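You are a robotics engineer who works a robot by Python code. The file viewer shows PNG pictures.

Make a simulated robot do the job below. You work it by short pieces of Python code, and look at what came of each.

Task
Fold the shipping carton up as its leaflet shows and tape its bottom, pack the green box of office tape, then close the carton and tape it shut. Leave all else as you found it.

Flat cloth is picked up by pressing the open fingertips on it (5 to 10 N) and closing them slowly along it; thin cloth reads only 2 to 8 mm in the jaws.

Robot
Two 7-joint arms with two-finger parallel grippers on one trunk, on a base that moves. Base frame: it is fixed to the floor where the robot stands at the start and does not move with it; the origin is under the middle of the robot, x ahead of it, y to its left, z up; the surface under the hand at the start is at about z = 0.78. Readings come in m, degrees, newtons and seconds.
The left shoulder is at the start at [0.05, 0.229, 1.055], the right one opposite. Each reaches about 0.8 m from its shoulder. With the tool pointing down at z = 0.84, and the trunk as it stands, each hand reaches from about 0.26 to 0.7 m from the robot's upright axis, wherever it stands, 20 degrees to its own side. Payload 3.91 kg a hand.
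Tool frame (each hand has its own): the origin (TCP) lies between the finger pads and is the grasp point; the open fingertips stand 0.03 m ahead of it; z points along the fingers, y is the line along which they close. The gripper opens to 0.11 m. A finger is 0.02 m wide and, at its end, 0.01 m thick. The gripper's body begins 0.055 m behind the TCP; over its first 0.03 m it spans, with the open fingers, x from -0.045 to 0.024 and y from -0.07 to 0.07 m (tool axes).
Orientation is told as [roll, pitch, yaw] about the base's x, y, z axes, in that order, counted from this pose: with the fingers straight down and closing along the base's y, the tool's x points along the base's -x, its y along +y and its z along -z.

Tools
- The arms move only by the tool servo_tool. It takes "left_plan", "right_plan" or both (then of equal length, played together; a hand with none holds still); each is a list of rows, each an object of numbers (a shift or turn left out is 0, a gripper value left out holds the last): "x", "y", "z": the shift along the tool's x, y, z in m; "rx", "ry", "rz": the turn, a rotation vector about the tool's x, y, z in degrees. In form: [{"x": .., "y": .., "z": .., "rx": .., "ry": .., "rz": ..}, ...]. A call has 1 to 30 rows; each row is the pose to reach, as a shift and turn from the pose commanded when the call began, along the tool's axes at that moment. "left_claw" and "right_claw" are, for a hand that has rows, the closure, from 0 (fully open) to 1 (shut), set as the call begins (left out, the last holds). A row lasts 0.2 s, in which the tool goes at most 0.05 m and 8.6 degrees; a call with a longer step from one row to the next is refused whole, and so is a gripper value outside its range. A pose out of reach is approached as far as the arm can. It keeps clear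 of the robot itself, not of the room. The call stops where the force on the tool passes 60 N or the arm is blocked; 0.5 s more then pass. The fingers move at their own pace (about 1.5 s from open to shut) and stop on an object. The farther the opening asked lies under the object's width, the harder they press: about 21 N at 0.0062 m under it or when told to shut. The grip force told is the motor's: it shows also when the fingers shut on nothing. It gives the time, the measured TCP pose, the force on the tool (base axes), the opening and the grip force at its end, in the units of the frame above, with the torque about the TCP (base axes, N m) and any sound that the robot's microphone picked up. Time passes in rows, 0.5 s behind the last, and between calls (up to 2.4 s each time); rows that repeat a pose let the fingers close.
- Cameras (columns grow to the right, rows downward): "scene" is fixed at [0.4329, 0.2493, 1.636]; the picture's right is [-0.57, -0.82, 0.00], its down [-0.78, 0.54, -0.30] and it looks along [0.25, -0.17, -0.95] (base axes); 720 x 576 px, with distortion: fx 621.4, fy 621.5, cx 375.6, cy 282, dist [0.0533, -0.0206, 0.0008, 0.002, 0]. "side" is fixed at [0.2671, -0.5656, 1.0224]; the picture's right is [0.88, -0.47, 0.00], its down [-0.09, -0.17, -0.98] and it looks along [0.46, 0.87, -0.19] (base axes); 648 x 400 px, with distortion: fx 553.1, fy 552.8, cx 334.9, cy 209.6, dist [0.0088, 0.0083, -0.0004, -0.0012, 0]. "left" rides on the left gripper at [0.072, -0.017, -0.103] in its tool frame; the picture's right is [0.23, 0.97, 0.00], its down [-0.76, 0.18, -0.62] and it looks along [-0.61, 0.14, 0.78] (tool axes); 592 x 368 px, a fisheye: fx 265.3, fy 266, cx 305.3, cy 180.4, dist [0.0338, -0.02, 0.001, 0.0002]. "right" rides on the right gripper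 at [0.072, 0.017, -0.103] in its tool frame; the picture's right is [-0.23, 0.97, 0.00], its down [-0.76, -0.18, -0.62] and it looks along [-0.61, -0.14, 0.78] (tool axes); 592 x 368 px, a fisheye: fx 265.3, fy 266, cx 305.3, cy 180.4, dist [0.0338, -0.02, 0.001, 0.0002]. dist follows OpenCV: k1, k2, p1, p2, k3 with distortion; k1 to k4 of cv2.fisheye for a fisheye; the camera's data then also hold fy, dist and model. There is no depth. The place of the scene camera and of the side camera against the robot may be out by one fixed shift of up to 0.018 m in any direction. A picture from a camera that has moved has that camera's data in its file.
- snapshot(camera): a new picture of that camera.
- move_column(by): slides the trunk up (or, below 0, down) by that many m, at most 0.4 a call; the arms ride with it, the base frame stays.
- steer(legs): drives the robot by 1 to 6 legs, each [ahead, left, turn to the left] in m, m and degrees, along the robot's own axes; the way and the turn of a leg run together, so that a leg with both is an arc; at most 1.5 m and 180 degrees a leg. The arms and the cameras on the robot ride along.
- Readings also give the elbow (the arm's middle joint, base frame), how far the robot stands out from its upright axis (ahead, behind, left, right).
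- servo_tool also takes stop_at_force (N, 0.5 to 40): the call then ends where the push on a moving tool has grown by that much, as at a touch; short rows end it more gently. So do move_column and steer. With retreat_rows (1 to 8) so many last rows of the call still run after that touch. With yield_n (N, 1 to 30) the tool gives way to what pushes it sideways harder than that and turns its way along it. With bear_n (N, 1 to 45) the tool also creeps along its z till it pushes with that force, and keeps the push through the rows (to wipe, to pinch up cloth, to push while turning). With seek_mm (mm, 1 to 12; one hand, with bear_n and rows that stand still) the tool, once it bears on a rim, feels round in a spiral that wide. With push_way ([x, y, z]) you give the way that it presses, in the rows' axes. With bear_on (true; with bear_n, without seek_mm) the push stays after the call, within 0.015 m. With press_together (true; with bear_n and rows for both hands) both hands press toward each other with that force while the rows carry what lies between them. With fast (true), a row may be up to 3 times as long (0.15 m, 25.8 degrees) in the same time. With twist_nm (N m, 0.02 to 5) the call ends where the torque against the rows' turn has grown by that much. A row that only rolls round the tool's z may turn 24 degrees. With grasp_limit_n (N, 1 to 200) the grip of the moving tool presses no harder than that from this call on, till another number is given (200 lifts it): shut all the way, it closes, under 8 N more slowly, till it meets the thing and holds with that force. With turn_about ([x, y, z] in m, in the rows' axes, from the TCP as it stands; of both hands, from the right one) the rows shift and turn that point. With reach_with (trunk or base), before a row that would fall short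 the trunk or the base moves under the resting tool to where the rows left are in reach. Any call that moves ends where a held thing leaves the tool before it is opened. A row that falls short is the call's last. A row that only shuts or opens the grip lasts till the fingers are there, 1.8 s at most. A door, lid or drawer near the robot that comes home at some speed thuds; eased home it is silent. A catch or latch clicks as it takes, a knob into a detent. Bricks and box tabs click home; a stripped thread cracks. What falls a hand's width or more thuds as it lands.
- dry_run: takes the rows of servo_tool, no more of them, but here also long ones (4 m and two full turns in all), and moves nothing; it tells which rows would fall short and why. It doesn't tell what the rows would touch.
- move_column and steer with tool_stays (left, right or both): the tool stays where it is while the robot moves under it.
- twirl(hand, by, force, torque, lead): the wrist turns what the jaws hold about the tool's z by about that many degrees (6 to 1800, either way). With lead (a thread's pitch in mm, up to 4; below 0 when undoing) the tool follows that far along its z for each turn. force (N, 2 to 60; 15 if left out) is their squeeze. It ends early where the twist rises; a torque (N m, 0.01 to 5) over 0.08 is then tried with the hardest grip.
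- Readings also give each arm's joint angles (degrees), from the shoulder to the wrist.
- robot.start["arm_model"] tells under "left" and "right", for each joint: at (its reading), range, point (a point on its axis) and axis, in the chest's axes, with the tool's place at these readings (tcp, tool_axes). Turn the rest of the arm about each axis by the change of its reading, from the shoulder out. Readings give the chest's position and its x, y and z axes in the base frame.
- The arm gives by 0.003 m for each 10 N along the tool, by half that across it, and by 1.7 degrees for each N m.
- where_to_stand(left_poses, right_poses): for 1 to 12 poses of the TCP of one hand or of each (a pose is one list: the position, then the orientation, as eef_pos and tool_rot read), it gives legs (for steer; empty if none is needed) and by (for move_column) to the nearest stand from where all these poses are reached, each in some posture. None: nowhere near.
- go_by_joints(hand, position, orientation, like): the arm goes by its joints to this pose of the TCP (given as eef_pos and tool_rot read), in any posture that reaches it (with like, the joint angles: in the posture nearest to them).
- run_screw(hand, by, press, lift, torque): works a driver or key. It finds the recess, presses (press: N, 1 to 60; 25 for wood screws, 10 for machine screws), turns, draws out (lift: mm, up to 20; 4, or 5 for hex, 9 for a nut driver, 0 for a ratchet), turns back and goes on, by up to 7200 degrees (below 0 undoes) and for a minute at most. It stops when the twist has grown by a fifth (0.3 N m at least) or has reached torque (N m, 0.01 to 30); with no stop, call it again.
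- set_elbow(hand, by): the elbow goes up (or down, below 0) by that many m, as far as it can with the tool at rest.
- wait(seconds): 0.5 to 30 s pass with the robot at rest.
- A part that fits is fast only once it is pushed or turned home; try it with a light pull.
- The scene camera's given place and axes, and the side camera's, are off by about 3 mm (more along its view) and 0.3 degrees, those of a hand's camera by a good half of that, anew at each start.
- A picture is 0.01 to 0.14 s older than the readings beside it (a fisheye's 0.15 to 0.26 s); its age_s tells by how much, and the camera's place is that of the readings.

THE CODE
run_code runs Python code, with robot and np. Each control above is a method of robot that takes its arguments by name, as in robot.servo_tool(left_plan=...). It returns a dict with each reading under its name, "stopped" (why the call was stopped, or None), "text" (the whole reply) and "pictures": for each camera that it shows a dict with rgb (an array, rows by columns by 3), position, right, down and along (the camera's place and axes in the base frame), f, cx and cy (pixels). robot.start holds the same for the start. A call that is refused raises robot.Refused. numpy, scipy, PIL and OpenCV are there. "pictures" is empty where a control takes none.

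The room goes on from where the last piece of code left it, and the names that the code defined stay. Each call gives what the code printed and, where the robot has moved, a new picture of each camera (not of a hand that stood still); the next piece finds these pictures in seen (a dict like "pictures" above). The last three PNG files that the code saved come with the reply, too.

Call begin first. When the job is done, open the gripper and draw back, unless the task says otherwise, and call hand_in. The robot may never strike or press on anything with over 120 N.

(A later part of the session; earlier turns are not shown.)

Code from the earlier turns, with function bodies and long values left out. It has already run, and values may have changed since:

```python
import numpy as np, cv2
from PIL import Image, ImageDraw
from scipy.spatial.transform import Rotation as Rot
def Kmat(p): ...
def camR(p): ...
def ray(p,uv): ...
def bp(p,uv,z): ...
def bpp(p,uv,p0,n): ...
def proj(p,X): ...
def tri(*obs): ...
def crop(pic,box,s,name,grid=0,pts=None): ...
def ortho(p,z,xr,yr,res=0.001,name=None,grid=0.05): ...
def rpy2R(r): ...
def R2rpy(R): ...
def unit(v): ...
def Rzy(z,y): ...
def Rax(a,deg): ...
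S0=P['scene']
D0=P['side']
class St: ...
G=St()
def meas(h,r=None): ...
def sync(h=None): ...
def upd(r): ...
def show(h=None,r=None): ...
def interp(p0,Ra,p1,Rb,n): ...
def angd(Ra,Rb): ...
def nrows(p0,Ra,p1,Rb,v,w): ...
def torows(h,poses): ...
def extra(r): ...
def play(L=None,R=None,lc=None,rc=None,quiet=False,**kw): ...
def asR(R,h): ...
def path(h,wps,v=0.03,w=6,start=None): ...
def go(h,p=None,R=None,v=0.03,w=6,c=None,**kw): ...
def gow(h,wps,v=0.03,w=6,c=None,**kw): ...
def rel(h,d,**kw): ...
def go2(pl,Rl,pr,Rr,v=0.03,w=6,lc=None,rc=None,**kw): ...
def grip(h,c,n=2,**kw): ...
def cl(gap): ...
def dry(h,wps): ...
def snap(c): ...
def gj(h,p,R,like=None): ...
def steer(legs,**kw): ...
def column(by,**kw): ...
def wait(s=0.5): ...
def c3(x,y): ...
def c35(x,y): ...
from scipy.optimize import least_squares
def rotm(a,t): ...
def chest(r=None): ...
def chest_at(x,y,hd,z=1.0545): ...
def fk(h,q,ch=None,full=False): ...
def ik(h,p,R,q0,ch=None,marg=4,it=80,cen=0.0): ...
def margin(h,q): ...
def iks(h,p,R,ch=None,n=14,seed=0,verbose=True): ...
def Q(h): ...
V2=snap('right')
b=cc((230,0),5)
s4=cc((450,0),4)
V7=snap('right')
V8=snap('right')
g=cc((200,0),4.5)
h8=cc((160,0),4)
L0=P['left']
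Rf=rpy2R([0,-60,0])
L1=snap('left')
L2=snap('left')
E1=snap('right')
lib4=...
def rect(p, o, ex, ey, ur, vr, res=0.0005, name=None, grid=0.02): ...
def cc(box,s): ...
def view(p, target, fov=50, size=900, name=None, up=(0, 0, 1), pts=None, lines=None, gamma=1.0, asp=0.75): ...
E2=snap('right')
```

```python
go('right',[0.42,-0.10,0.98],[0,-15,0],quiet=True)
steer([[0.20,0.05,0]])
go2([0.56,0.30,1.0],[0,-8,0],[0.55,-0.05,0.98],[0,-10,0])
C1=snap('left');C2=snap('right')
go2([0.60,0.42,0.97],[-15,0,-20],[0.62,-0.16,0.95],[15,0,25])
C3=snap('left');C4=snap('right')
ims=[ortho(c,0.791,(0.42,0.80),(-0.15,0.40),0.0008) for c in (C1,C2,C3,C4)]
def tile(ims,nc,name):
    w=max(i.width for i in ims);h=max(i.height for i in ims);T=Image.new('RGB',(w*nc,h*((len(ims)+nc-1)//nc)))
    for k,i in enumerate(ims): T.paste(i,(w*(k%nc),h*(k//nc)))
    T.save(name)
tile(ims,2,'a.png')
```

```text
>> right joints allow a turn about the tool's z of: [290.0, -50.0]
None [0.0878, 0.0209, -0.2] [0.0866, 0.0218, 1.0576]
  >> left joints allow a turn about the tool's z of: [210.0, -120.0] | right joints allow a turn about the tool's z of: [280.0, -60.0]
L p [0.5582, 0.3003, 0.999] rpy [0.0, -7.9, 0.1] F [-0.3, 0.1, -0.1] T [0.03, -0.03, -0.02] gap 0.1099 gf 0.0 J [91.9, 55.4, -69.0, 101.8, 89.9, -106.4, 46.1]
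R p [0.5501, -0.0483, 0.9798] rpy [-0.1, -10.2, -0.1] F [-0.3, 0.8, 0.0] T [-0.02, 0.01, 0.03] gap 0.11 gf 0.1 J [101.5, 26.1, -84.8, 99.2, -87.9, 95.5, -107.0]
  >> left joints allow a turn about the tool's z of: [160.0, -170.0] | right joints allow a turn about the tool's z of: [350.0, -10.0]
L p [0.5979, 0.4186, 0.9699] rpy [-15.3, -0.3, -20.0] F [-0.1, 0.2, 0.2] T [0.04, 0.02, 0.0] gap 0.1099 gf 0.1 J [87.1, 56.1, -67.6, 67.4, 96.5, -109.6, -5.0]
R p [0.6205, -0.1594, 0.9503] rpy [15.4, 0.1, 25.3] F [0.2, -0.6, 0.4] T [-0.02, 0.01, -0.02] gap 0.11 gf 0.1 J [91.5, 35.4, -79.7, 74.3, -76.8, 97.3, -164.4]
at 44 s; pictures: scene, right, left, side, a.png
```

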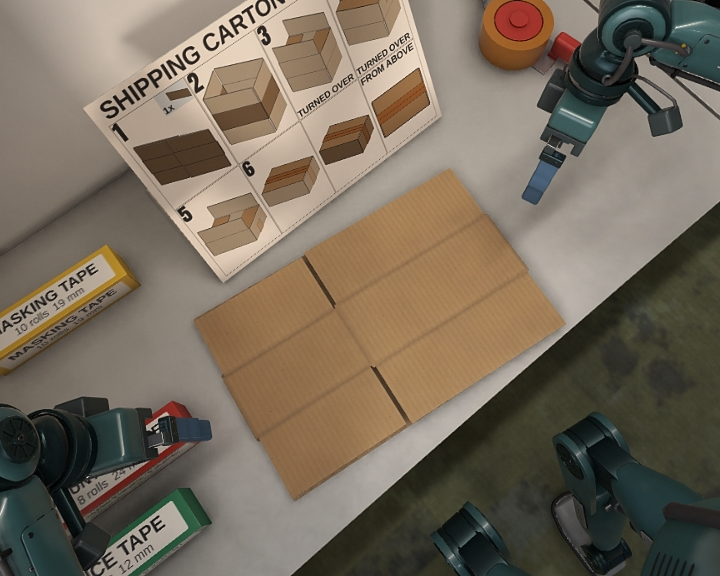

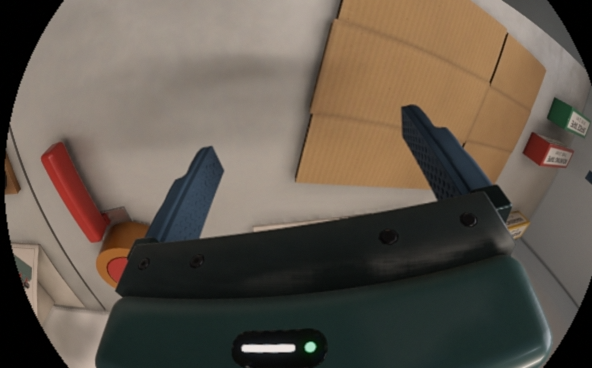

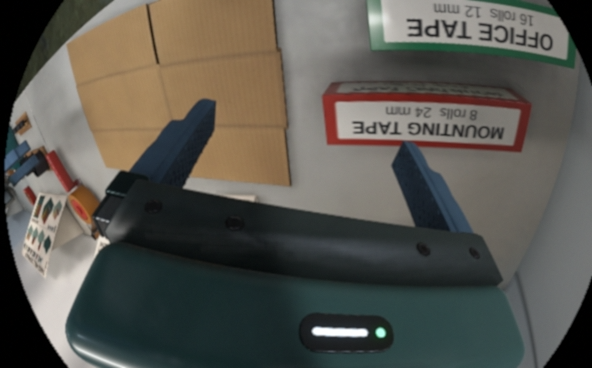

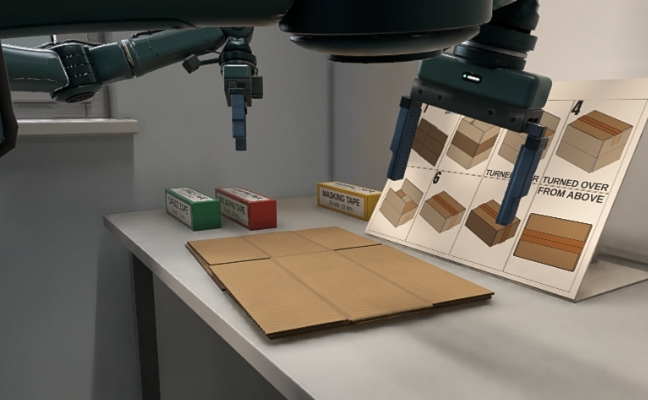

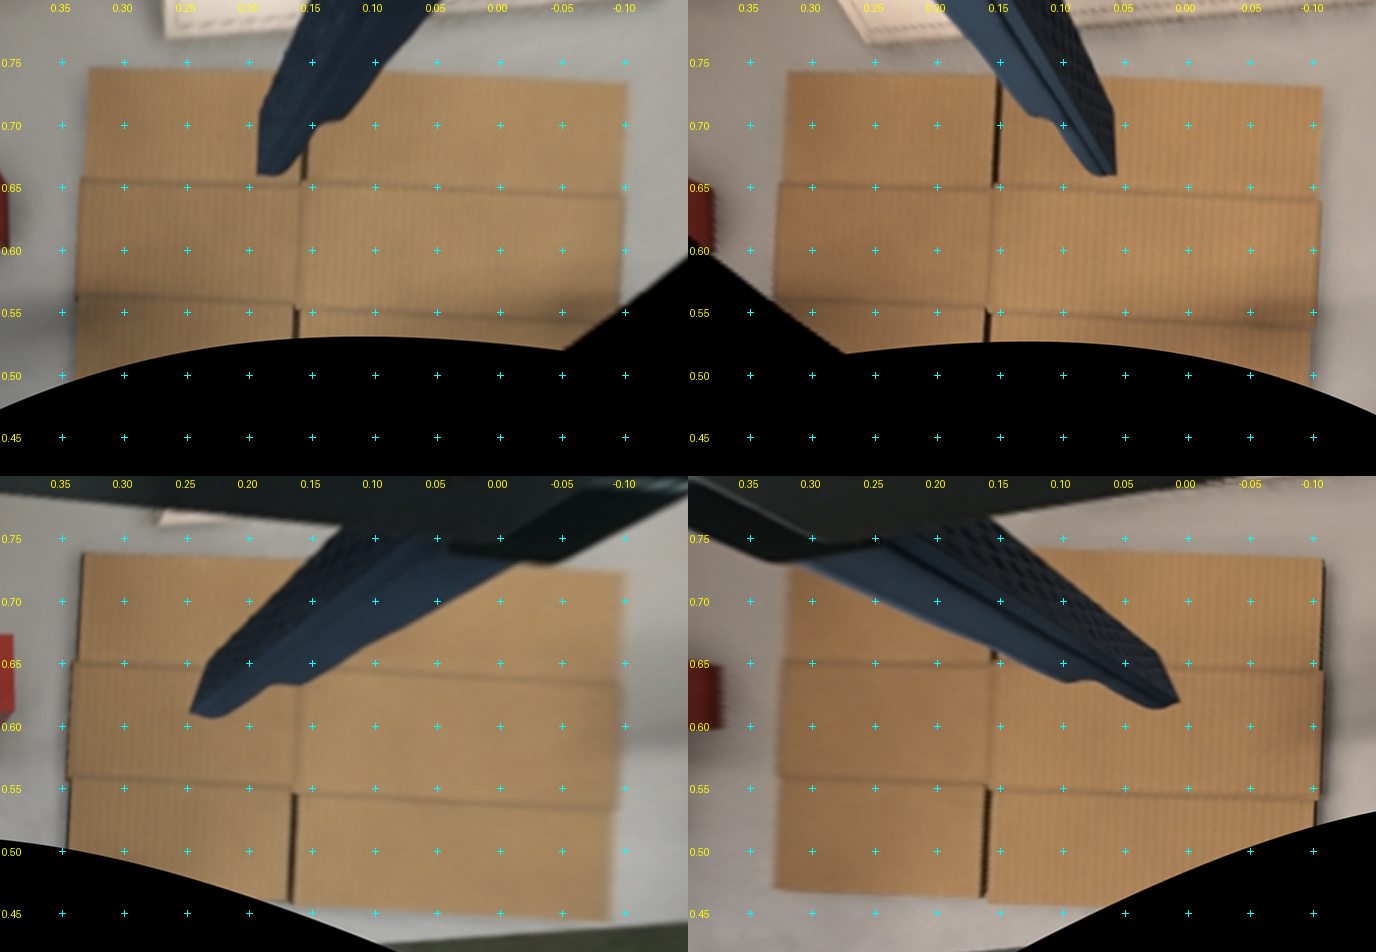

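```python
def o2p(c,col,row,z,res): return proj(c,[0.80-row*res,0.40-col*res,z])
oc=lambda c,col,row:(c,o2p(c,col%688,row%476,0.791,0.0008))
oe=lambda c,col,row:(c,o2p(c,col,row,0.795,0.0005))
sd=lambda x,y:(D0,c35(x,y))
F={'FL':[oc(C1,90,68),oc(C2,788,71),oc(C3,84,553),oe(S0,128,97),sd(652,198)],
'FR':[oc(C1,628,85),oc(C2,1323,88),oc(C4,1322,560),oe(E2,1011,150),oe(S0,997,124),sd(1204,428)],
'SN':[oc(C1,297,309),oc(C2,987,312),oc(C3,294,793),oc(C4,989,789),oe(E2,488,499),oe(S0,464,487),sd(421,309)],
'SF':[oc(C1,304,181),oc(C2,995,185),oe(E2,498,306),oe(S0,473,287),sd(644,281)],
'NL':[oc(C4,774,888),oe(E2,146,657),oe(S0,104,653),sd(131,251)],
'NR':[oc(C3,608,921),oe(E2,983,702),sd(406,573),(S0,(565.5,324.5)),(E1,(60+198/2.6-.5,40+241/2.6-.5))],
'HRF':[oc(C1,625,196),oc(C2,1321,200),oc(C4,1323,671),oe(S0,995,305),sd(990,474)],
'HRN':[oc(C2,1314,329),oc(C4,1318,800),oe(E2,997,528),oe(S0,987,511),sd(708,526)],
'HLF':[oc(C1,80,179),oc(C2,779,182),oc(C3,73,661),oe(E2,159,306),oe(S0,113,277)],
'HLN':[oc(C1,75,299),oc(C3,67,778),oe(E2,150,487),oe(S0,105,470)],
'LL':[oc(C1,166,38),oc(C2,868,44),oe(S0,252,47),sd(751,221)],
'PC':[(V7,g(366,646)),(V8,h8(671,185)),(V2,b(509,805)),(S0,s4(376,298))],
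'HUB':[(V7,g(261,262)),(V8,h8(1135,188)),(V2,b(343,552)),(S0,s4(277,77))],
}
cams=[S0,D0,C1,C2,C3,C4,E1,E2,V7,V8,V2]
def adj(c,x):
    q=dict(c); Rr=Rot.from_rotvec(np.radians(x[3:6])).as_matrix(); q['position']=c['position']+x[:3]
    for k in('right','down','along'): q[k]=Rr@c[k]
    return q
names=list(F); X0=np.array([tri(*F[k])[0] for k in names])
def res(x):
    cx=x[:6*len(cams)].reshape(-1,6); X=x[6*len(cams):].reshape(-1,3); cs=[adj(c,v) for c,v in zip(cams,cx)]; r=[]
    for k,Xk in zip(names,X):
        for c,uv in F[k]:
            i=[j for j,d in enumerate(cams) if d is c][0]; r+=list((proj(cs[i],Xk)-uv)/0.7)
    for i,v in enumerate(cx): r+=list(v[:3]/(0.01 if i<2 else 0.002))+list(v[3:]/(0.3 if i<2 else 0.3))
    r+=list((cx[0,:3]-cx[1,:3])/0.005)
    r.append((X[names.index('PC'),2]-0.782)/0.001); r.append((X[names.index('LL'),2]-0.782)/0.002)
    return np.array(r)
sol=least_squares(res,np.r_[np.zeros(6*len(cams)),X0.ravel()],x_scale='jac',loss='soft_l1')
cx=sol.x[:6*len(cams)].reshape(-1,6); print(cx, np.sqrt(np.mean(sol.fun**2)))
for k,X in zip(names,sol.x[6*len(cams):].reshape(-1,3)): print(k,X)
CAL={'scene':cx[0].copy(),'side':cx[1].copy()}
def cam(n):
    p=snap(n)
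    return adj(p,CAL[n]) if n in CAL else p
def fingers(h,gap=None):
    p,R=meas(h); gp=G.last[h+'_finger_gap'] if gap is None else gap
    return np.array([p+R@np.array([x,s*gp/2,0.03]) for x in(-.01,.01) for s in(-1,1)])
sc=cam('scene');sd_=cam('side')
view(sc,meas('right')[0],14,600,'a.png',up=(1,0,0),pts=fingers('right'))
view(sd_,meas('right')[0],24,600,'b.png',pts=fingers('right'))
view(sc,meas('left')[0],14,600,'c.png',up=(1,0,0),pts=fingers('left'));
```

```text
[[-0.0004 -0.0073 -0.006  -0.076   0.2069 -0.2663]
 [ 0.0015 -0.0117 -0.0099  0.0267  0.214  -0.171 ]
 [-0.0005 -0.0006  0.0002 -0.264   0.1793 -0.12  ]
 [ 0.0015 -0.0002 -0.0005 -0.1139 -0.0494  0.1499]
 [ 0.0015 -0.0026  0.001  -0.1303 -0.3676  0.1414]
 [-0.0014  0.0016 -0.0004 -0.0705  0.0843 -0.4359]
 [-0.0012 -0.0015  0.0003 -0.0354 -0.0055 -0.1422]
 [-0.0024  0.0017  0.      0.0568 -0.1035  0.1586]
 [ 0.0018  0.0013  0.0009  0.0666 -0.1539  0.0558]
 [ 0.0007 -0.0001 -0.0005  0.1325 -0.0752 -0.1886]
 [-0.0003  0.0005  0.0003  0.0508  0.0599  0.0356]] 0.5297069600637468
FL [0.7492 0.3263 0.7848]
FR [ 0.7318 -0.1076  0.7904]
SN [0.5513 0.1596 0.791 ]
SF [0.6529 0.1543 0.7905]
NL [0.4719 0.3391 0.7862]
NR [ 0.4481 -0.0923  0.7909]
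HRF [ 0.6426 -0.1067  0.7896]
HRN [ 0.5394 -0.102   0.7895]
HLF [0.6595 0.3348 0.7837]
HLN [0.5627 0.3394 0.7834]
LL [0.7751 0.2643 0.7822]
PC [ 0.7811 -0.3319  0.7818]
HUB [ 0.8568 -0.3255  0.8353]
at 44 s; pictures: a.png, b.png, c.png
```

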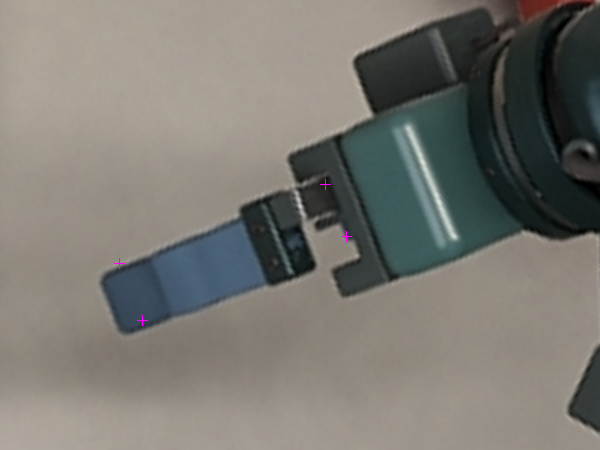

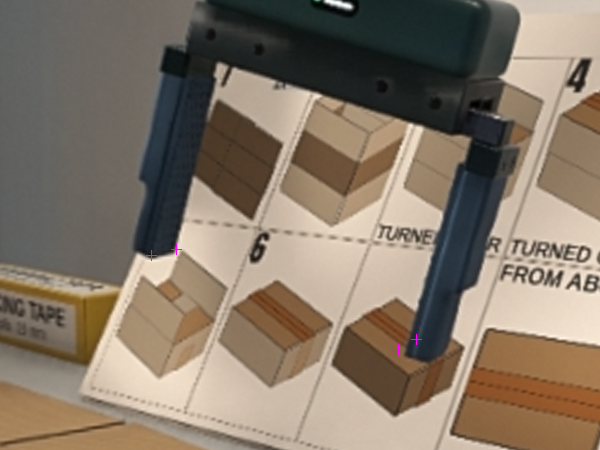

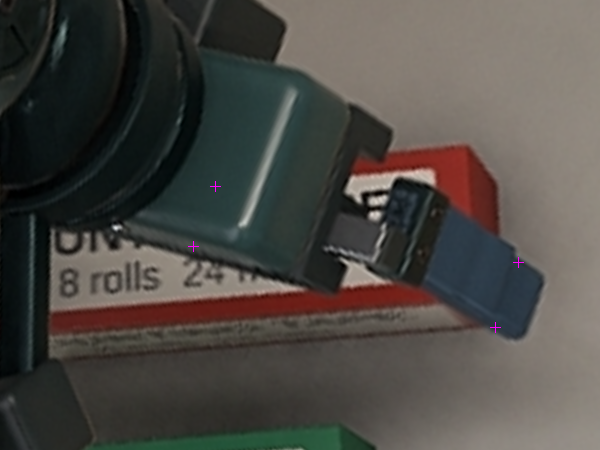

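```python
go2([0.58,0.33,0.98],[0,0,-30],[0.52,-0.25,1.05],[0,-20,0],quiet=True)
q=Q('right'); like=q.copy(); like[4]+=180; like[5]*=-1; like[6]+=180; print(q,like)
gj('right',[0.52,-0.25,1.05],[0,-20,0],like)
for nm,h,p,R in [('L start','left',[0.61,0.355,0.812],[0,0,-90]),('L end','left',[0.61,0.2,0.812],[0,0,-90]),('R start','right',[0.59,-0.26,0.812],[0,0,90]),('R end','right',[0.59,-0.05,0.98],[0,0,90])]:
    for ch in (chest(),chest_at(0.12,-0.03,0,1.0)):
        q,e,a_=ik(h,np.array(p),rpy2R(R),Q(h),ch,cen=10); print(nm,q.round(0),round(e,4),round(a_,1),fk(h,q,ch,True)[2][3].round(3))
```

```text
>> left joints allow a turn about the tool's z of: [180.0, -160.0] | right joints allow a turn about the tool's z of: [300.0, -40.0]
  !! left off by [-0.0011 -0.004   0.0004] 0.3
[ 104.8   61.6  -75.2  115.5  -88.1  100.1 -126.3] [ 104.8   61.6  -75.2  115.5   91.9 -100.1   53.7]
R p [0.5206, -0.25, 1.0499] rpy [-0.1, -20.0, 0.0] F [-0.6, -0.6, 0.6] T [0.01, 0.0, -0.03] gap 0.11 gf 0.0 J [100.6, 61.5, -71.1, 115.6, 90.5, -101.5, 53.1]
L start [ 79.  53. -86.  82.  84. -85. -61.] 0.0 0.0 [0.34  0.484 1.033]
L start [ 89.  63. -88.  88.  89. -91. -65.] 0.0 0.0 [0.33  0.465 0.997]
L end [ 82.  36. -91.  85.  84. -84. -40.] 0.0 0.0 [0.401 0.414 1.034]
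L end [ 93.  47. -93.  95.  92. -89. -41.] 0.0 0.0 [0.396 0.411 1.009]
R start [ 81.  50. -89.  90.  84. -84. -50.] 0.0 0.0 [ 0.347 -0.434  1.035]
R start [ 93.  49. -93. 101.  92. -88. -39.] 0.0 0.0 [ 0.387 -0.481  1.009]
R end [106.  20. -96.  81. 105. -93. -30.] 0.0 0.0 [ 0.423 -0.299  1.151]
R end [115.  13. -94.  78. 113. -97. -25.] 0.0 0.0 [ 0.448 -0.312  1.128]
at 51 s; pictures: scene, right, left, side
```

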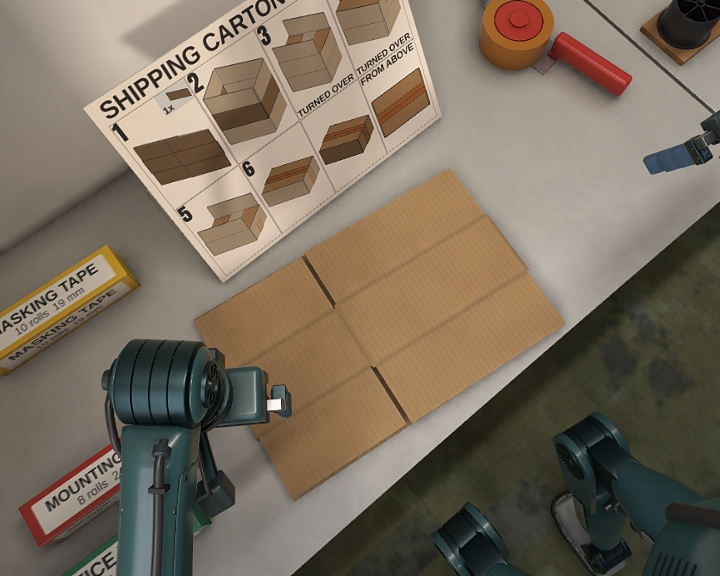

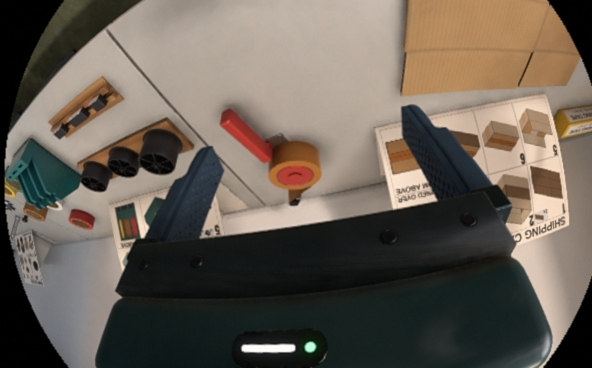

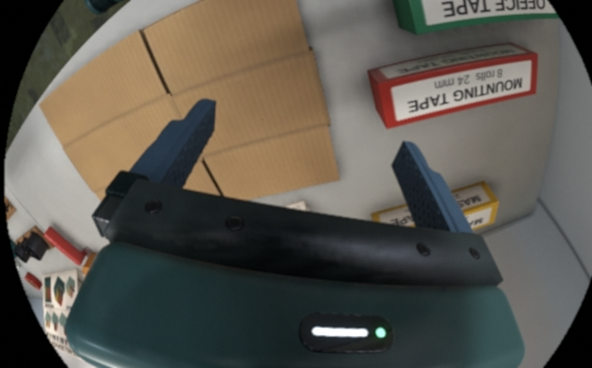

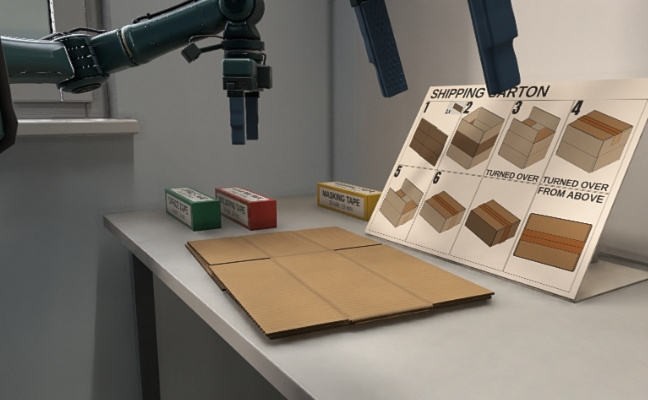

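```python
S0c=adj(S0,CAL['scene']); D0c=adj(D0,CAL['side'])
print('green top near-right',tri((S0c,(190,488.5)),(D0c,c35(248,109))), 'bottom far-right',bp(D0c,c35(249,203),0.78),'near',bp(D0c,c35(154,214),0.78))
print('red top far-right',tri((S0c,(180,401)),(D0c,c35(442,104))),'bottoms',bp(S0c,(204,437),0.78),bp(D0c,c35(443,201),0.78),bp(D0c,c35(353,211),0.78))
print('leaflet bottom right',tri((S0c,(441,116)),(D0c,(575,302))),'top left',tri((S0c,(83,108)),(D0c,(430,86))))
go2([0.611,0.356,0.88],[0,0,-93],[0.56,-0.27,0.95],[0,0,87],lc=cl(0.05),rc=cl(0.05))
go('left',[0.611,0.356,0.825],v=0.015)
```

```text
green top near-right (array([0.5549, 0.4278, 0.8341]), [0.0031, 0.0031]) bottom far-right [0.5599 0.4399 0.78  ] near [0.5076 0.4382 0.78  ]
red top far-right (array([0.6512, 0.3867, 0.835 ]), [0.0017, 0.0017]) bottoms [0.6053 0.3946 0.78  ] [0.6548 0.3933 0.78  ] [0.6032 0.3937 0.78  ]
leaflet bottom right (array([ 0.8164, -0.1553,  0.778 ]), [0.0006, 0.0006]) top left (array([0.9239, 0.2782, 1.0438]), [0.001, 0.001])
  >> left joints allow a turn about the tool's z of: [100.0, -230.0] | right joints allow a turn about the tool's z of: [210.0, -120.0]
L p [0.6112, 0.3554, 0.8794] rpy [-0.3, 0.0, -93.1] F [0.6, -0.2, 0.2] T [-0.01, 0.03, 0.04] gap 0.0503 gf 0.0 J [81.7, 53.0, -77.5, 82.5, 84.4, -95.4, -63.9]
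R p [0.5588, -0.2688, 0.951] rpy [-0.2, 0.0, 87.0] F [-0.4, -0.7, 0.1] T [0.0, 0.0, -0.01] gap 0.05 gf 0.1 J [91.1, 54.9, -78.6, 97.3, 92.2, -102.0, -44.7]
  >> left joints allow a turn about the tool's z of: [100.0, -230.0]
L p [0.6095, 0.3549, 0.8256] rpy [-0.3, 0.0, -93.0] F [-0.6, -0.2, -0.3] T [0.01, 0.02, -0.02] gap 0.0503 gf 0.0 J [76.0, 52.7, -78.5, 82.0, 81.7, -89.3, -64.0]
at 56 s; pictures: scene, right, left, side
```

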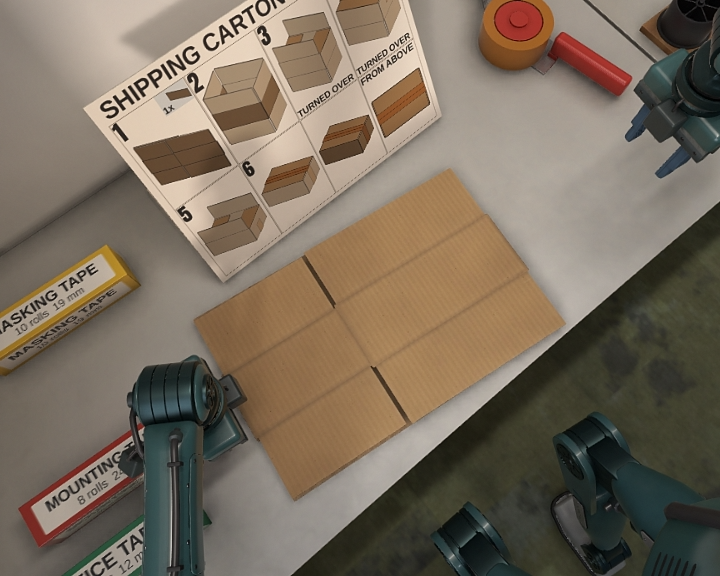

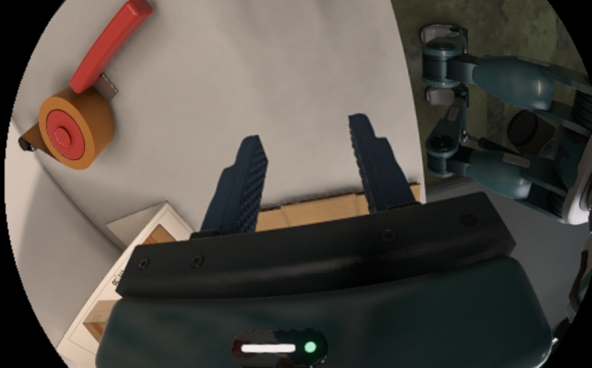

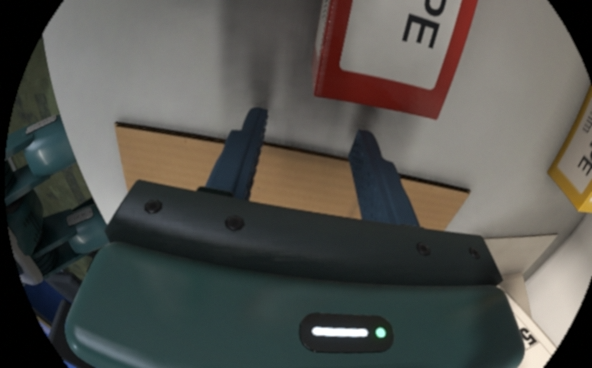

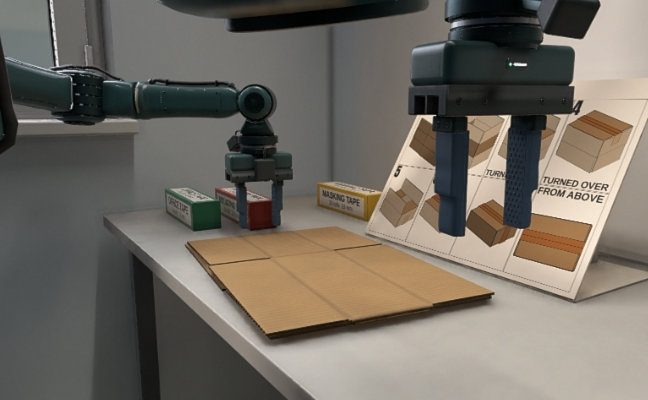

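```python
go('left',[0.611,0.356,0.803],v=0.003,stop_at_force=3)
zt=G.last['left_eef_pos'][2]; print('touch',zt)
go('left',[0.611,0.356,zt+0.002],v=0.003)
```

```text
>> left joints allow a turn about the tool's z of: [100.0, -240.0] | stopped in row 8 (left hand): the force on the tool changed by as much as was asked; the commanded pose now lies on the row's line, as far along as the tool got
  STOPPED: stopped in row 8 (left hand): the force on the tool changed by as much as was asked; the commanded pose now lies on the row's line, as far along as the tool got
L p [0.6102, 0.3573, 0.8103] rpy [-0.2, 0.0, -93.0] F [-0.6, -0.1, 0.5] T [-0.06, -0.03, 0.01] gap 0.0503 gf 0.1 J [74.3, 52.4, -78.7, 81.3, 80.9, -87.5, -64.3]
touch 0.8103
  >> left joints allow a turn about the tool's z of: [100.0, -240.0]
L p [0.6111, 0.3535, 0.8112] rpy [-0.3, 0.0, -93.0] F [-0.7, 0.7, 0.1] T [0.01, 0.02, -0.02] gap 0.0503 gf 0.1 J [74.4, 52.3, -78.7, 81.4, 80.9, -87.8, -64.1]
at 59 s; pictures: scene, left, side
```

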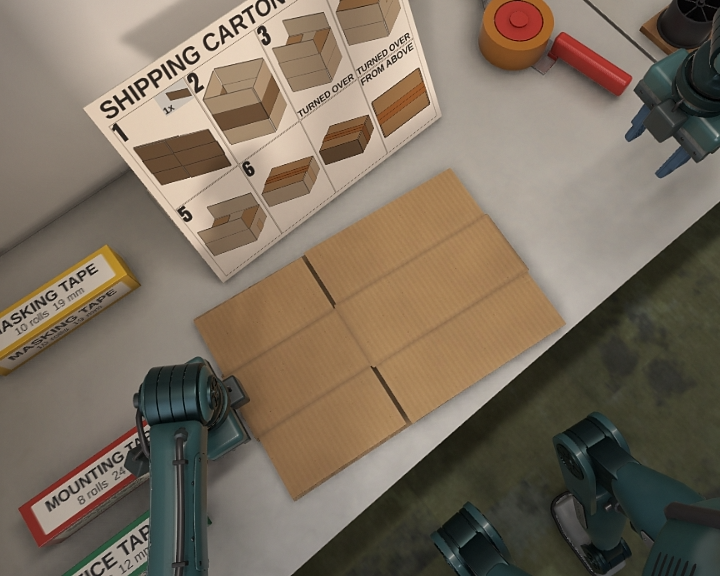

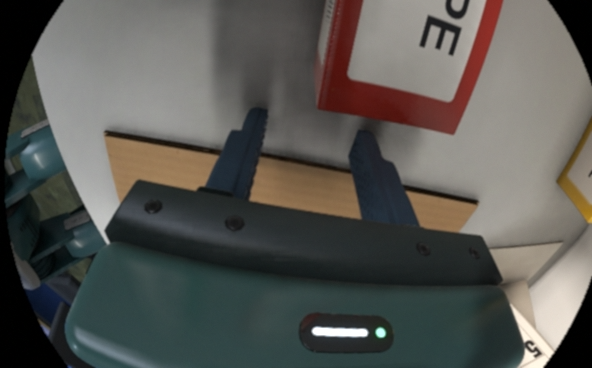

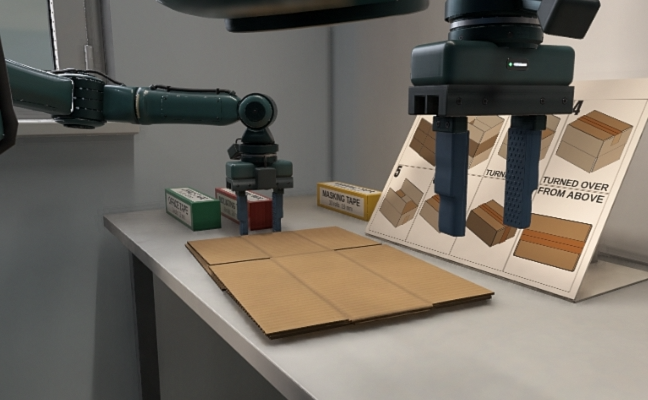

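```python
src=open('lib2.py').read()
old="            if r['stopped'] or any(k in kw for k in('yield_n','bear_n')): G.cmd[h]=m\n"
new="""            if any(k in kw for k in('yield_n','bear_n')): G.cmd[h]=m
            elif r['stopped']:
                seq=[G.cmd[h]]+list(Q[i:i+ch]); best=(1e9,None)
                for A,B in zip(seq[:-1],seq[1:]):
                    for pp,RR in [A]+interp(np.array(A[0]),A[1],np.array(B[0]),B[1],20):
                        e=np.linalg.norm(pp-m[0])+0.002*angd(RR,m[1])
                        if e<best[0]: best=(e,(pp,RR))
                G.cmd[h]=best[1] if best[0]<0.006 else m
"""
assert old in src
src=src.replace(old,new).replace("if L: print('  >>',' | '.join(L))","L=[l for l in L if 'joints allow' not in l]\n    if L: print('  >>',' | '.join(L))")
open('lib2.py','w').write(src)
i0=src.index('def extra'); i1=src.index('def asR'); exec(src[i0:i1])
go('left',[0.613,0.22,0.812],[0,0,-91],v=0.012)
sc=cam('scene'); ortho(sc,0.789,(0.40,0.82),(-0.35,0.30),0.0006,'a.png')
```

```text
L p [0.6144, 0.2178, 0.8108] rpy [0.1, 0.0, -91.0] F [0.8, -0.1, 0.5] T [0.01, 0.01, 0.0] gap 0.0503 gf 0.0 J [75.1, 37.3, -79.9, 84.0, 78.2, -89.6, -45.0]
at 62 s; pictures: scene, left, side, a.png
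```

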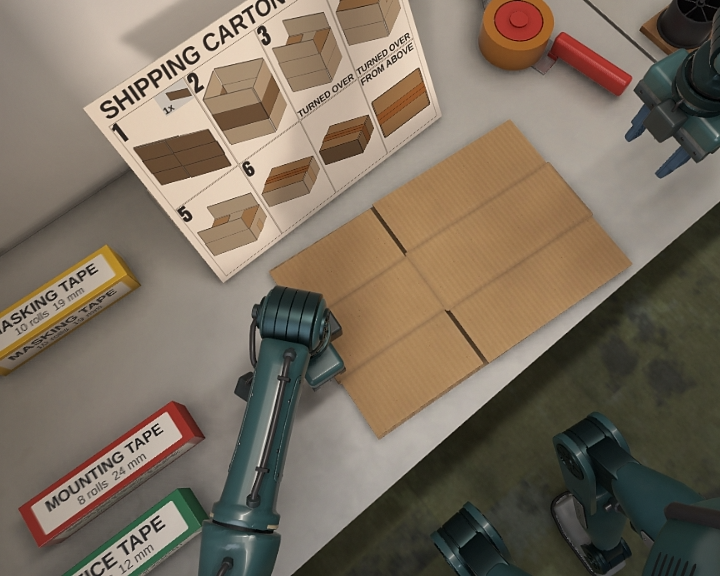

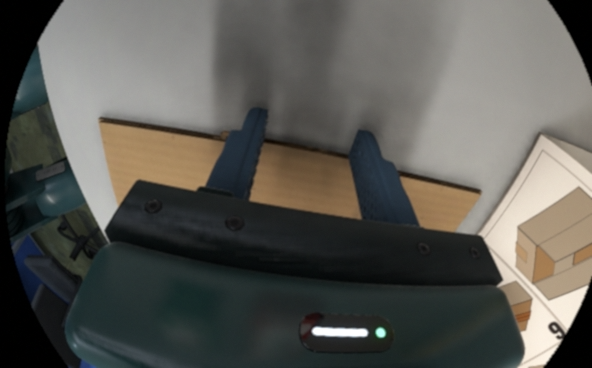

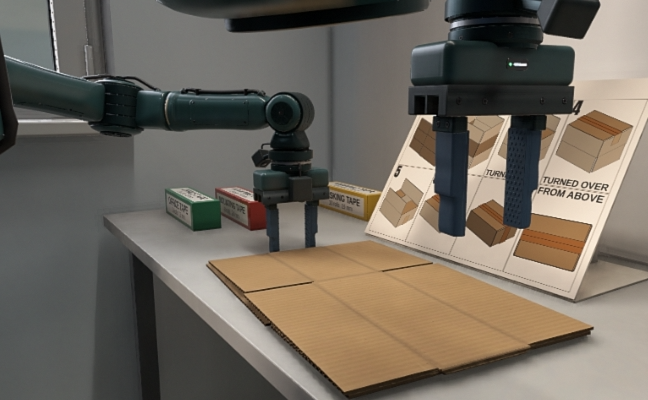

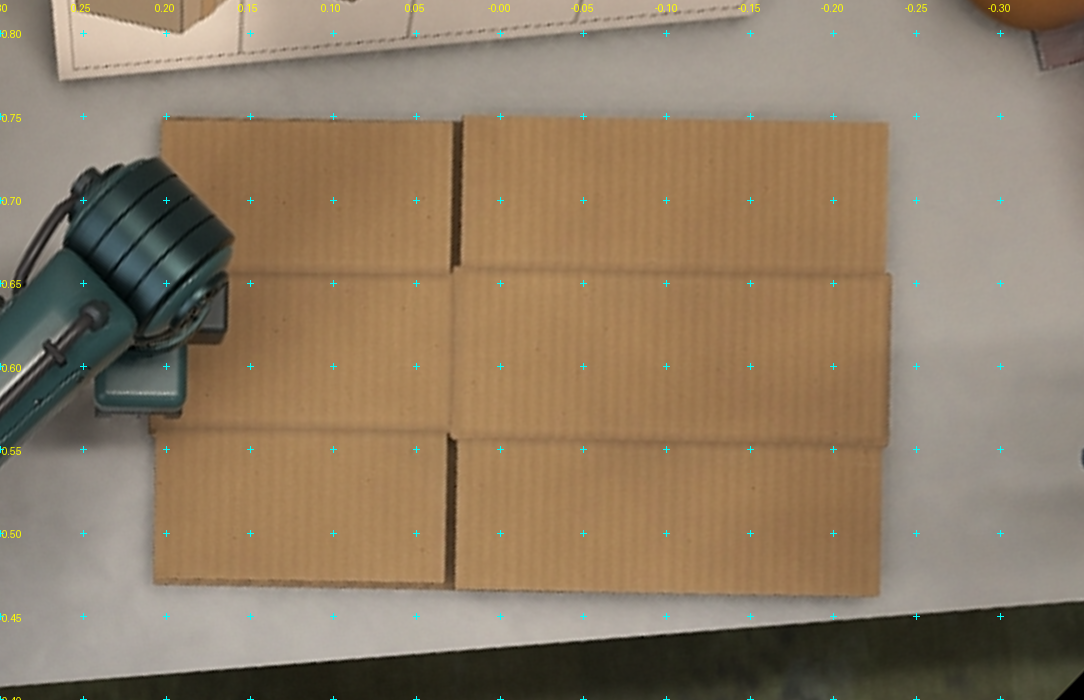

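```python
Rz1=Rax([0,0,1],-1)
def Rr_(b): return Rz1@Rax([1,0,0],b)@rpy2R([0,0,90])
def Rl_(b): return Rz1@Rax([1,0,0],-b)@rpy2R([0,0,-90])
def attip(pt,R,off): return np.array(pt,float)-R@np.array(off,float)
INN=[-0.01,0,0.03]
R_=Rr_(8)
go('right',attip([0.6035,-0.240,0.83],R_,INN),R_,quiet=True)
go('right',attip([0.6035,-0.240,0.7845],R_,INN),R_,v=0.01,stop_at_force=4)
go('right',attip([0.6035,-0.222,0.7845],R_,INN),R_,v=0.002,stop_at_force=6)
wait(0.5); show()
```

```text
R p [0.6011, -0.2529, 0.8134] rpy [-0.3, -7.9, 89.2] F [0.3, 0.0, -0.1] T [-0.02, 0.01, -0.01] gap 0.05 gf 0.1 J [76.1, 49.9, -81.6, 85.6, 87.6, -82.2, -54.8]
  >> stopped in row 8 (right hand): the force on the tool changed by as much as was asked; the commanded pose now lies on the row's line, as far along as the tool got
  STOPPED: stopped in row 8 (right hand): the force on the tool changed by as much as was asked; the commanded pose now lies on the row's line, as far along as the tool got
R p [0.6046, -0.2426, 0.8139] rpy [0.0, -7.8, 89.0] F [-0.3, 0.5, 0.4] T [-0.01, -0.01, 0.01] gap 0.05 gf 0.0 J [75.9, 48.4, -81.4, 85.2, 87.2, -82.4, -53.7]
L p [0.6139, 0.2204, 0.8117] rpy [0.1, 0.5, -90.9] F [0.7, 0.7, 0.3] T [0.01, -0.03, 0.01] gap 0.0503 gf 0.0 J [75.1, 37.5, -80.1, 83.9, 77.9, -89.7, -45.1]
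R p [0.6037, -0.2421, 0.8145] rpy [-0.4, -8.0, 89.0] F [0.5, 0.0, -0.4] T [-0.04, 0.05, -0.01] gap 0.05 gf 0.1 J [75.9, 48.7, -81.3, 85.6, 87.2, -82.2, -53.6]
at 68 s; pictures: scene, right, side
```

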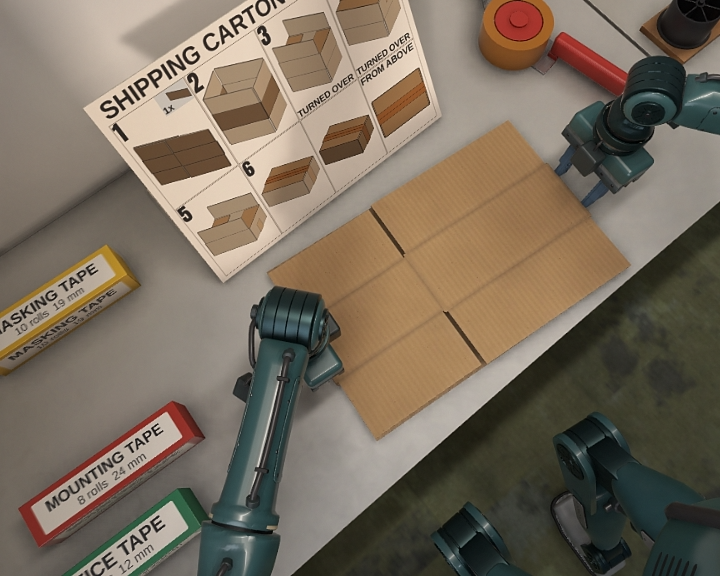

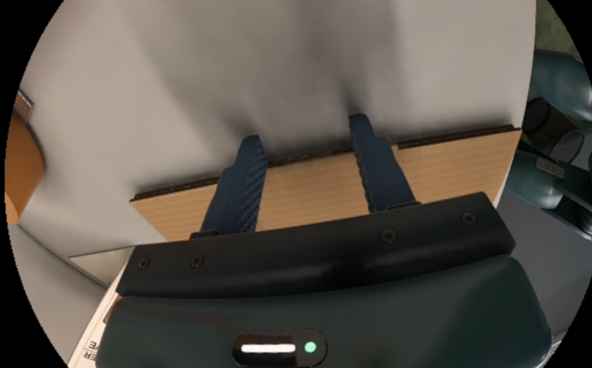

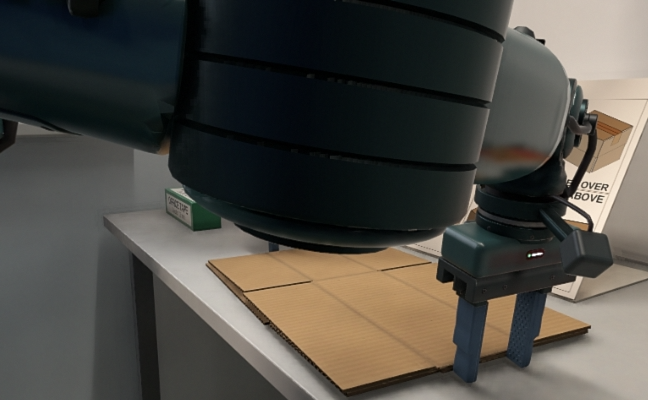

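```python
p0,R_=G.cmd['right']; print(p0)
for d in (0.002,0.004):
    go('right',p0+[0,d,0],v=0.001,quiet=True); show()
```

```text
[ 0.6033 -0.2426  0.8128]
L p [0.6139, 0.2209, 0.8117] rpy [0.1, 0.6, -90.9] F [0.3, 2.0, -0.5] T [0.09, 0.0, -0.03] gap 0.0503 gf 0.2 J [75.1, 37.5, -80.1, 83.9, 77.9, -89.7, -45.1]
R p [0.6038, -0.2422, 0.8132] rpy [-0.4, -7.9, 89.0] F [-0.2, -3.4, 0.0] T [-0.09, -0.02, -0.02] gap 0.05 gf 0.2 J [75.8, 48.6, -81.4, 85.7, 87.0, -82.1, -53.3]
L p [0.6146, 0.2205, 0.8095] rpy [0.0, 0.6, -90.8] F [-0.2, 4.0, 0.2] T [0.16, -0.01, -0.04] gap 0.0503 gf 0.0 J [75.2, 37.5, -80.2, 83.9, 77.8, -89.8, -45.1]
R p [0.6037, -0.242, 0.813] rpy [-0.5, -7.9, 89.1] F [0.5, -4.4, -0.9] T [-0.12, 0.01, 0.05] gap 0.05 gf 0.1 J [75.9, 48.4, -81.4, 85.7, 86.8, -82.3, -53.2]
at 69 s; pictures: scene, side
```

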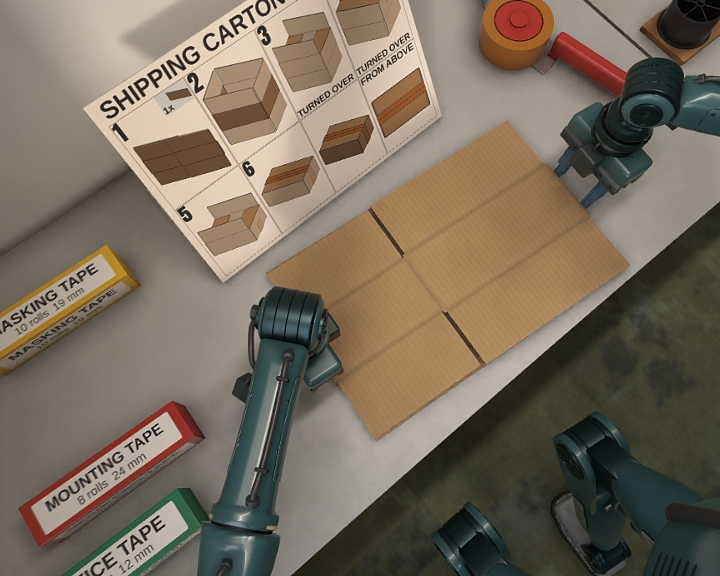

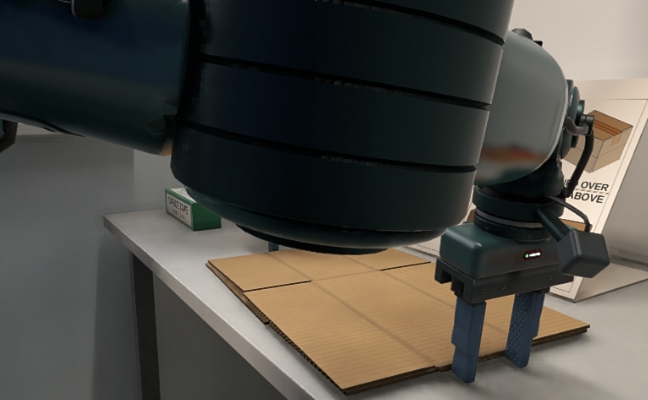

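```python
def arc(al,pre): 
    a_=np.radians(al); return p0+np.array([0,pre+0.18*(1-np.cos(a_)),0.18*np.sin(a_)])
go('right',arc(0,0.008),v=0.002,quiet=True); show()
for al in (4,8,12):
    go('right',arc(al,0.008),v=0.004,quiet=True); print(al,G.last['left_contact_force'],G.last['right_contact_force'],G.last['right_eef_pos'])
```

```text
L p [0.6145, 0.2234, 0.8099] rpy [-0.1, 0.8, -90.9] F [-0.6, 6.9, 0.9] T [0.18, 0.04, -0.11] gap 0.0503 gf 0.0 J [75.2, 37.6, -80.2, 83.8, 77.7, -90.0, -45.2]
R p [0.603, -0.2382, 0.8131] rpy [-0.4, -7.5, 89.0] F [0.3, -8.3, -0.2] T [-0.24, 0.03, 0.02] gap 0.05 gf 0.1 J [75.9, 48.2, -81.4, 86.0, 86.5, -82.4, -52.5]
4 [0.4, 7.4, 1.1] [-0.8, -9.1, -0.6] [0.6038, -0.2376, 0.8248]
  !! right off by [ 0.0006 -0.0041  0.0009] 0.3
8 [-0.6, 7.7, 0.7] [0.7, -5.9, -0.7] [0.6039, -0.2369, 0.8388]
  !! right off by [ 0.0001 -0.0043  0.0003] 0.4
12 [0.0, 7.5, 0.5] [-0.5, -7.6, -0.2] [0.6034, -0.2349, 0.8505]
at 74 s; pictures: scene, right, side
```

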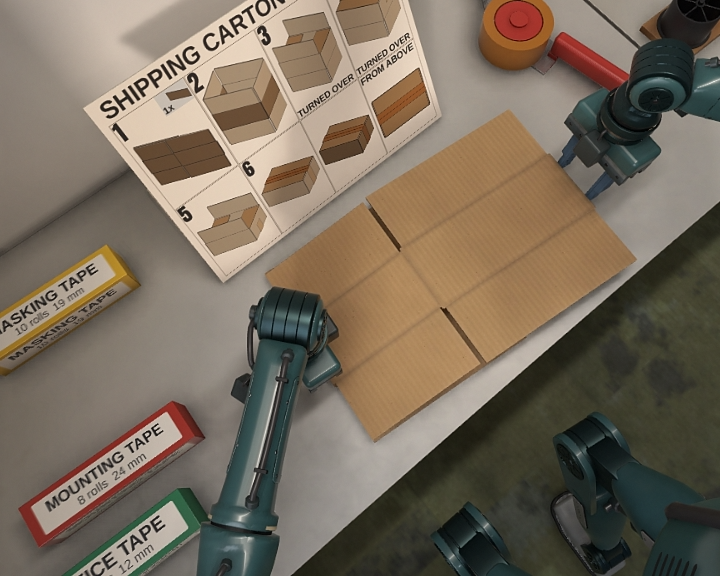

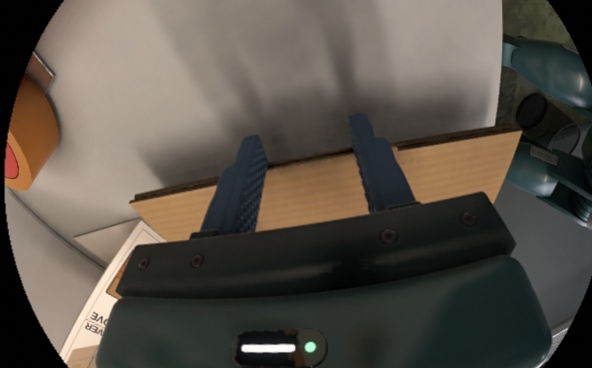

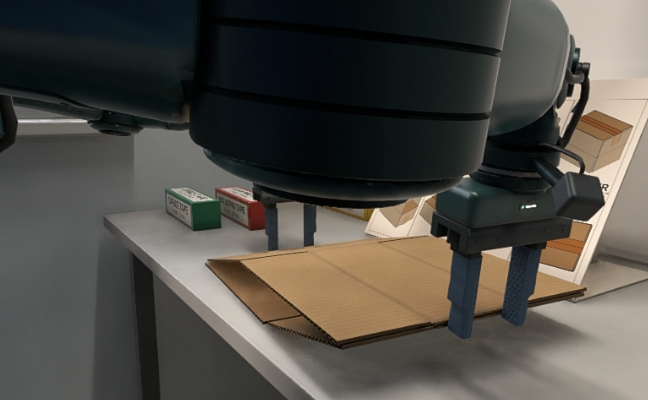

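```python
for al in (20,28,36,45):
    play(R=[(arc(a_,0.008),R_) for a_ in np.linspace(al-7,al,5)],quiet=True); print(al,G.last['left_contact_force'],G.last['right_contact_force'],G.last['right_eef_pos'])
```

```text
!! right off by [-0.0007 -0.0038  0.0015] 0.5
20 [-0.5, 8.2, 0.0] [-0.3, -9.2, 1.0] [0.6026, -0.2275, 0.8759]
28 [0.5, 6.6, 0.3] [-0.9, -5.9, 0.3] [0.6024, -0.2155, 0.9]
  !! right off by [-0.0013 -0.0037  0.001 ] 0.6
36 [-0.4, 5.9, 1.1] [0.3, -5.9, 2.4] [0.602, -0.2039, 0.9196]
45 [0.4, 2.8, 0.4] [0.7, -2.8, 1.3] [0.604, -0.1839, 0.9392]
at 79 s; pictures: scene, right, side
```

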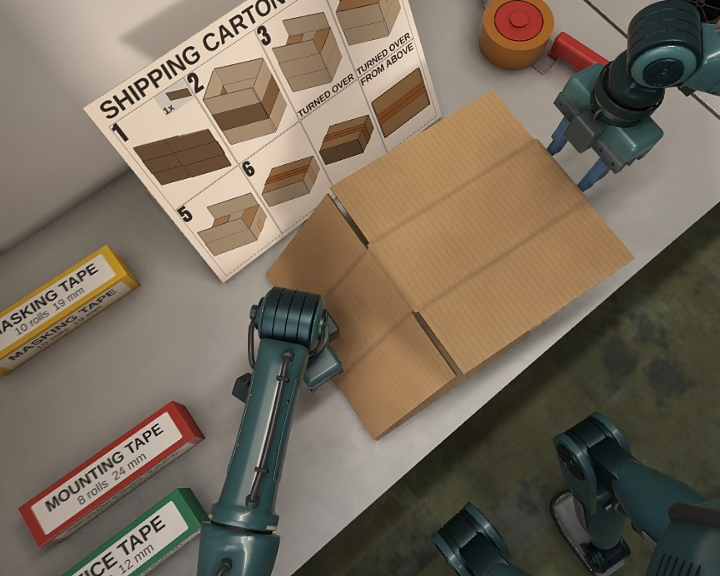

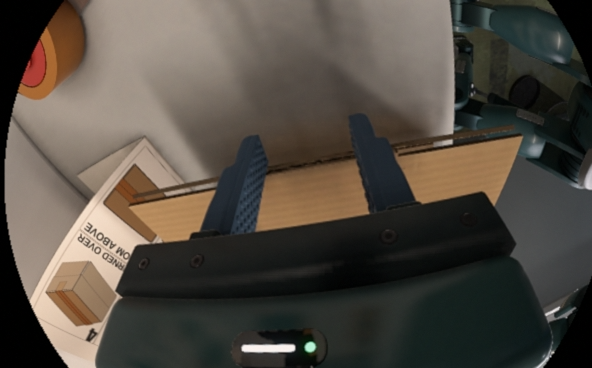

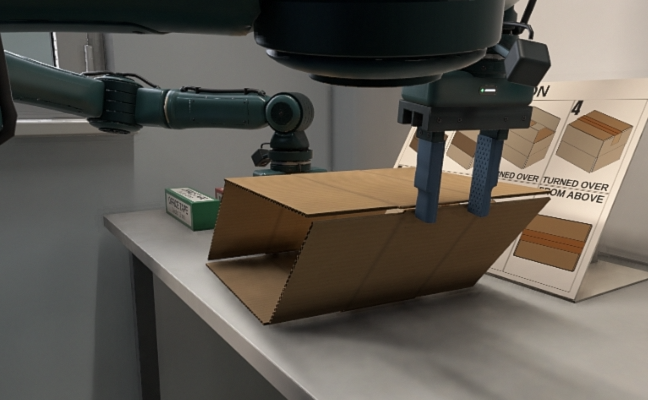

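```python
OUT=[0.01,0,0.03]
pl,Rl=G.cmd['left']; print(pl+Rl@np.array(OUT))
Lp=[]
for t in np.linspace(0.1,1,10):
    b_=35*t; Rl=Rl_(b_); Lp.append((attip([0.613,0.230-0.011*t**1.6,0.782],Rl,OUT),Rl))
play(L=Lp,quiet=True); show()
for al in (55,65,75):
    play(R=[(arc(a_,0.004)-[0,0,0.004],R_) for a_ in np.linspace(al-8,al,5)],quiet=True); print(al,G.last['left_contact_force'],G.last['right_contact_force'],G.last['right_eef_pos'])
```

```text
[0.6132 0.23   0.782 ]
L p [0.6138, 0.2291, 0.8105] rpy [0.3, -34.6, -91.2] F [-0.5, 2.7, -1.7] T [0.08, 0.03, -0.04] gap 0.0506 gf 0.0 J [61.2, 46.8, -64.5, 78.9, 101.9, -74.6, -67.4]
R p [0.604, -0.1838, 0.9394] rpy [-0.2, -8.1, 88.9] F [-0.2, -2.8, 0.6] T [-0.03, -0.03, -0.01] gap 0.05 gf 0.1 J [86.5, 41.8, -75.5, 87.5, 92.2, -96.1, -43.4]
55 [0.8, 3.8, -0.7] [0.2, -1.4, 0.1] [0.6049, -0.163, 0.9559]
65 [-0.4, 1.7, 0.1] [-0.1, -2.5, 1.3] [0.6025, -0.1358, 0.9711]
75 [0.1, 1.7, -1.3] [0.5, -2.5, 0.0] [0.6016, -0.1067, 0.9838]
at 85 s; pictures: scene, right, left, side
```

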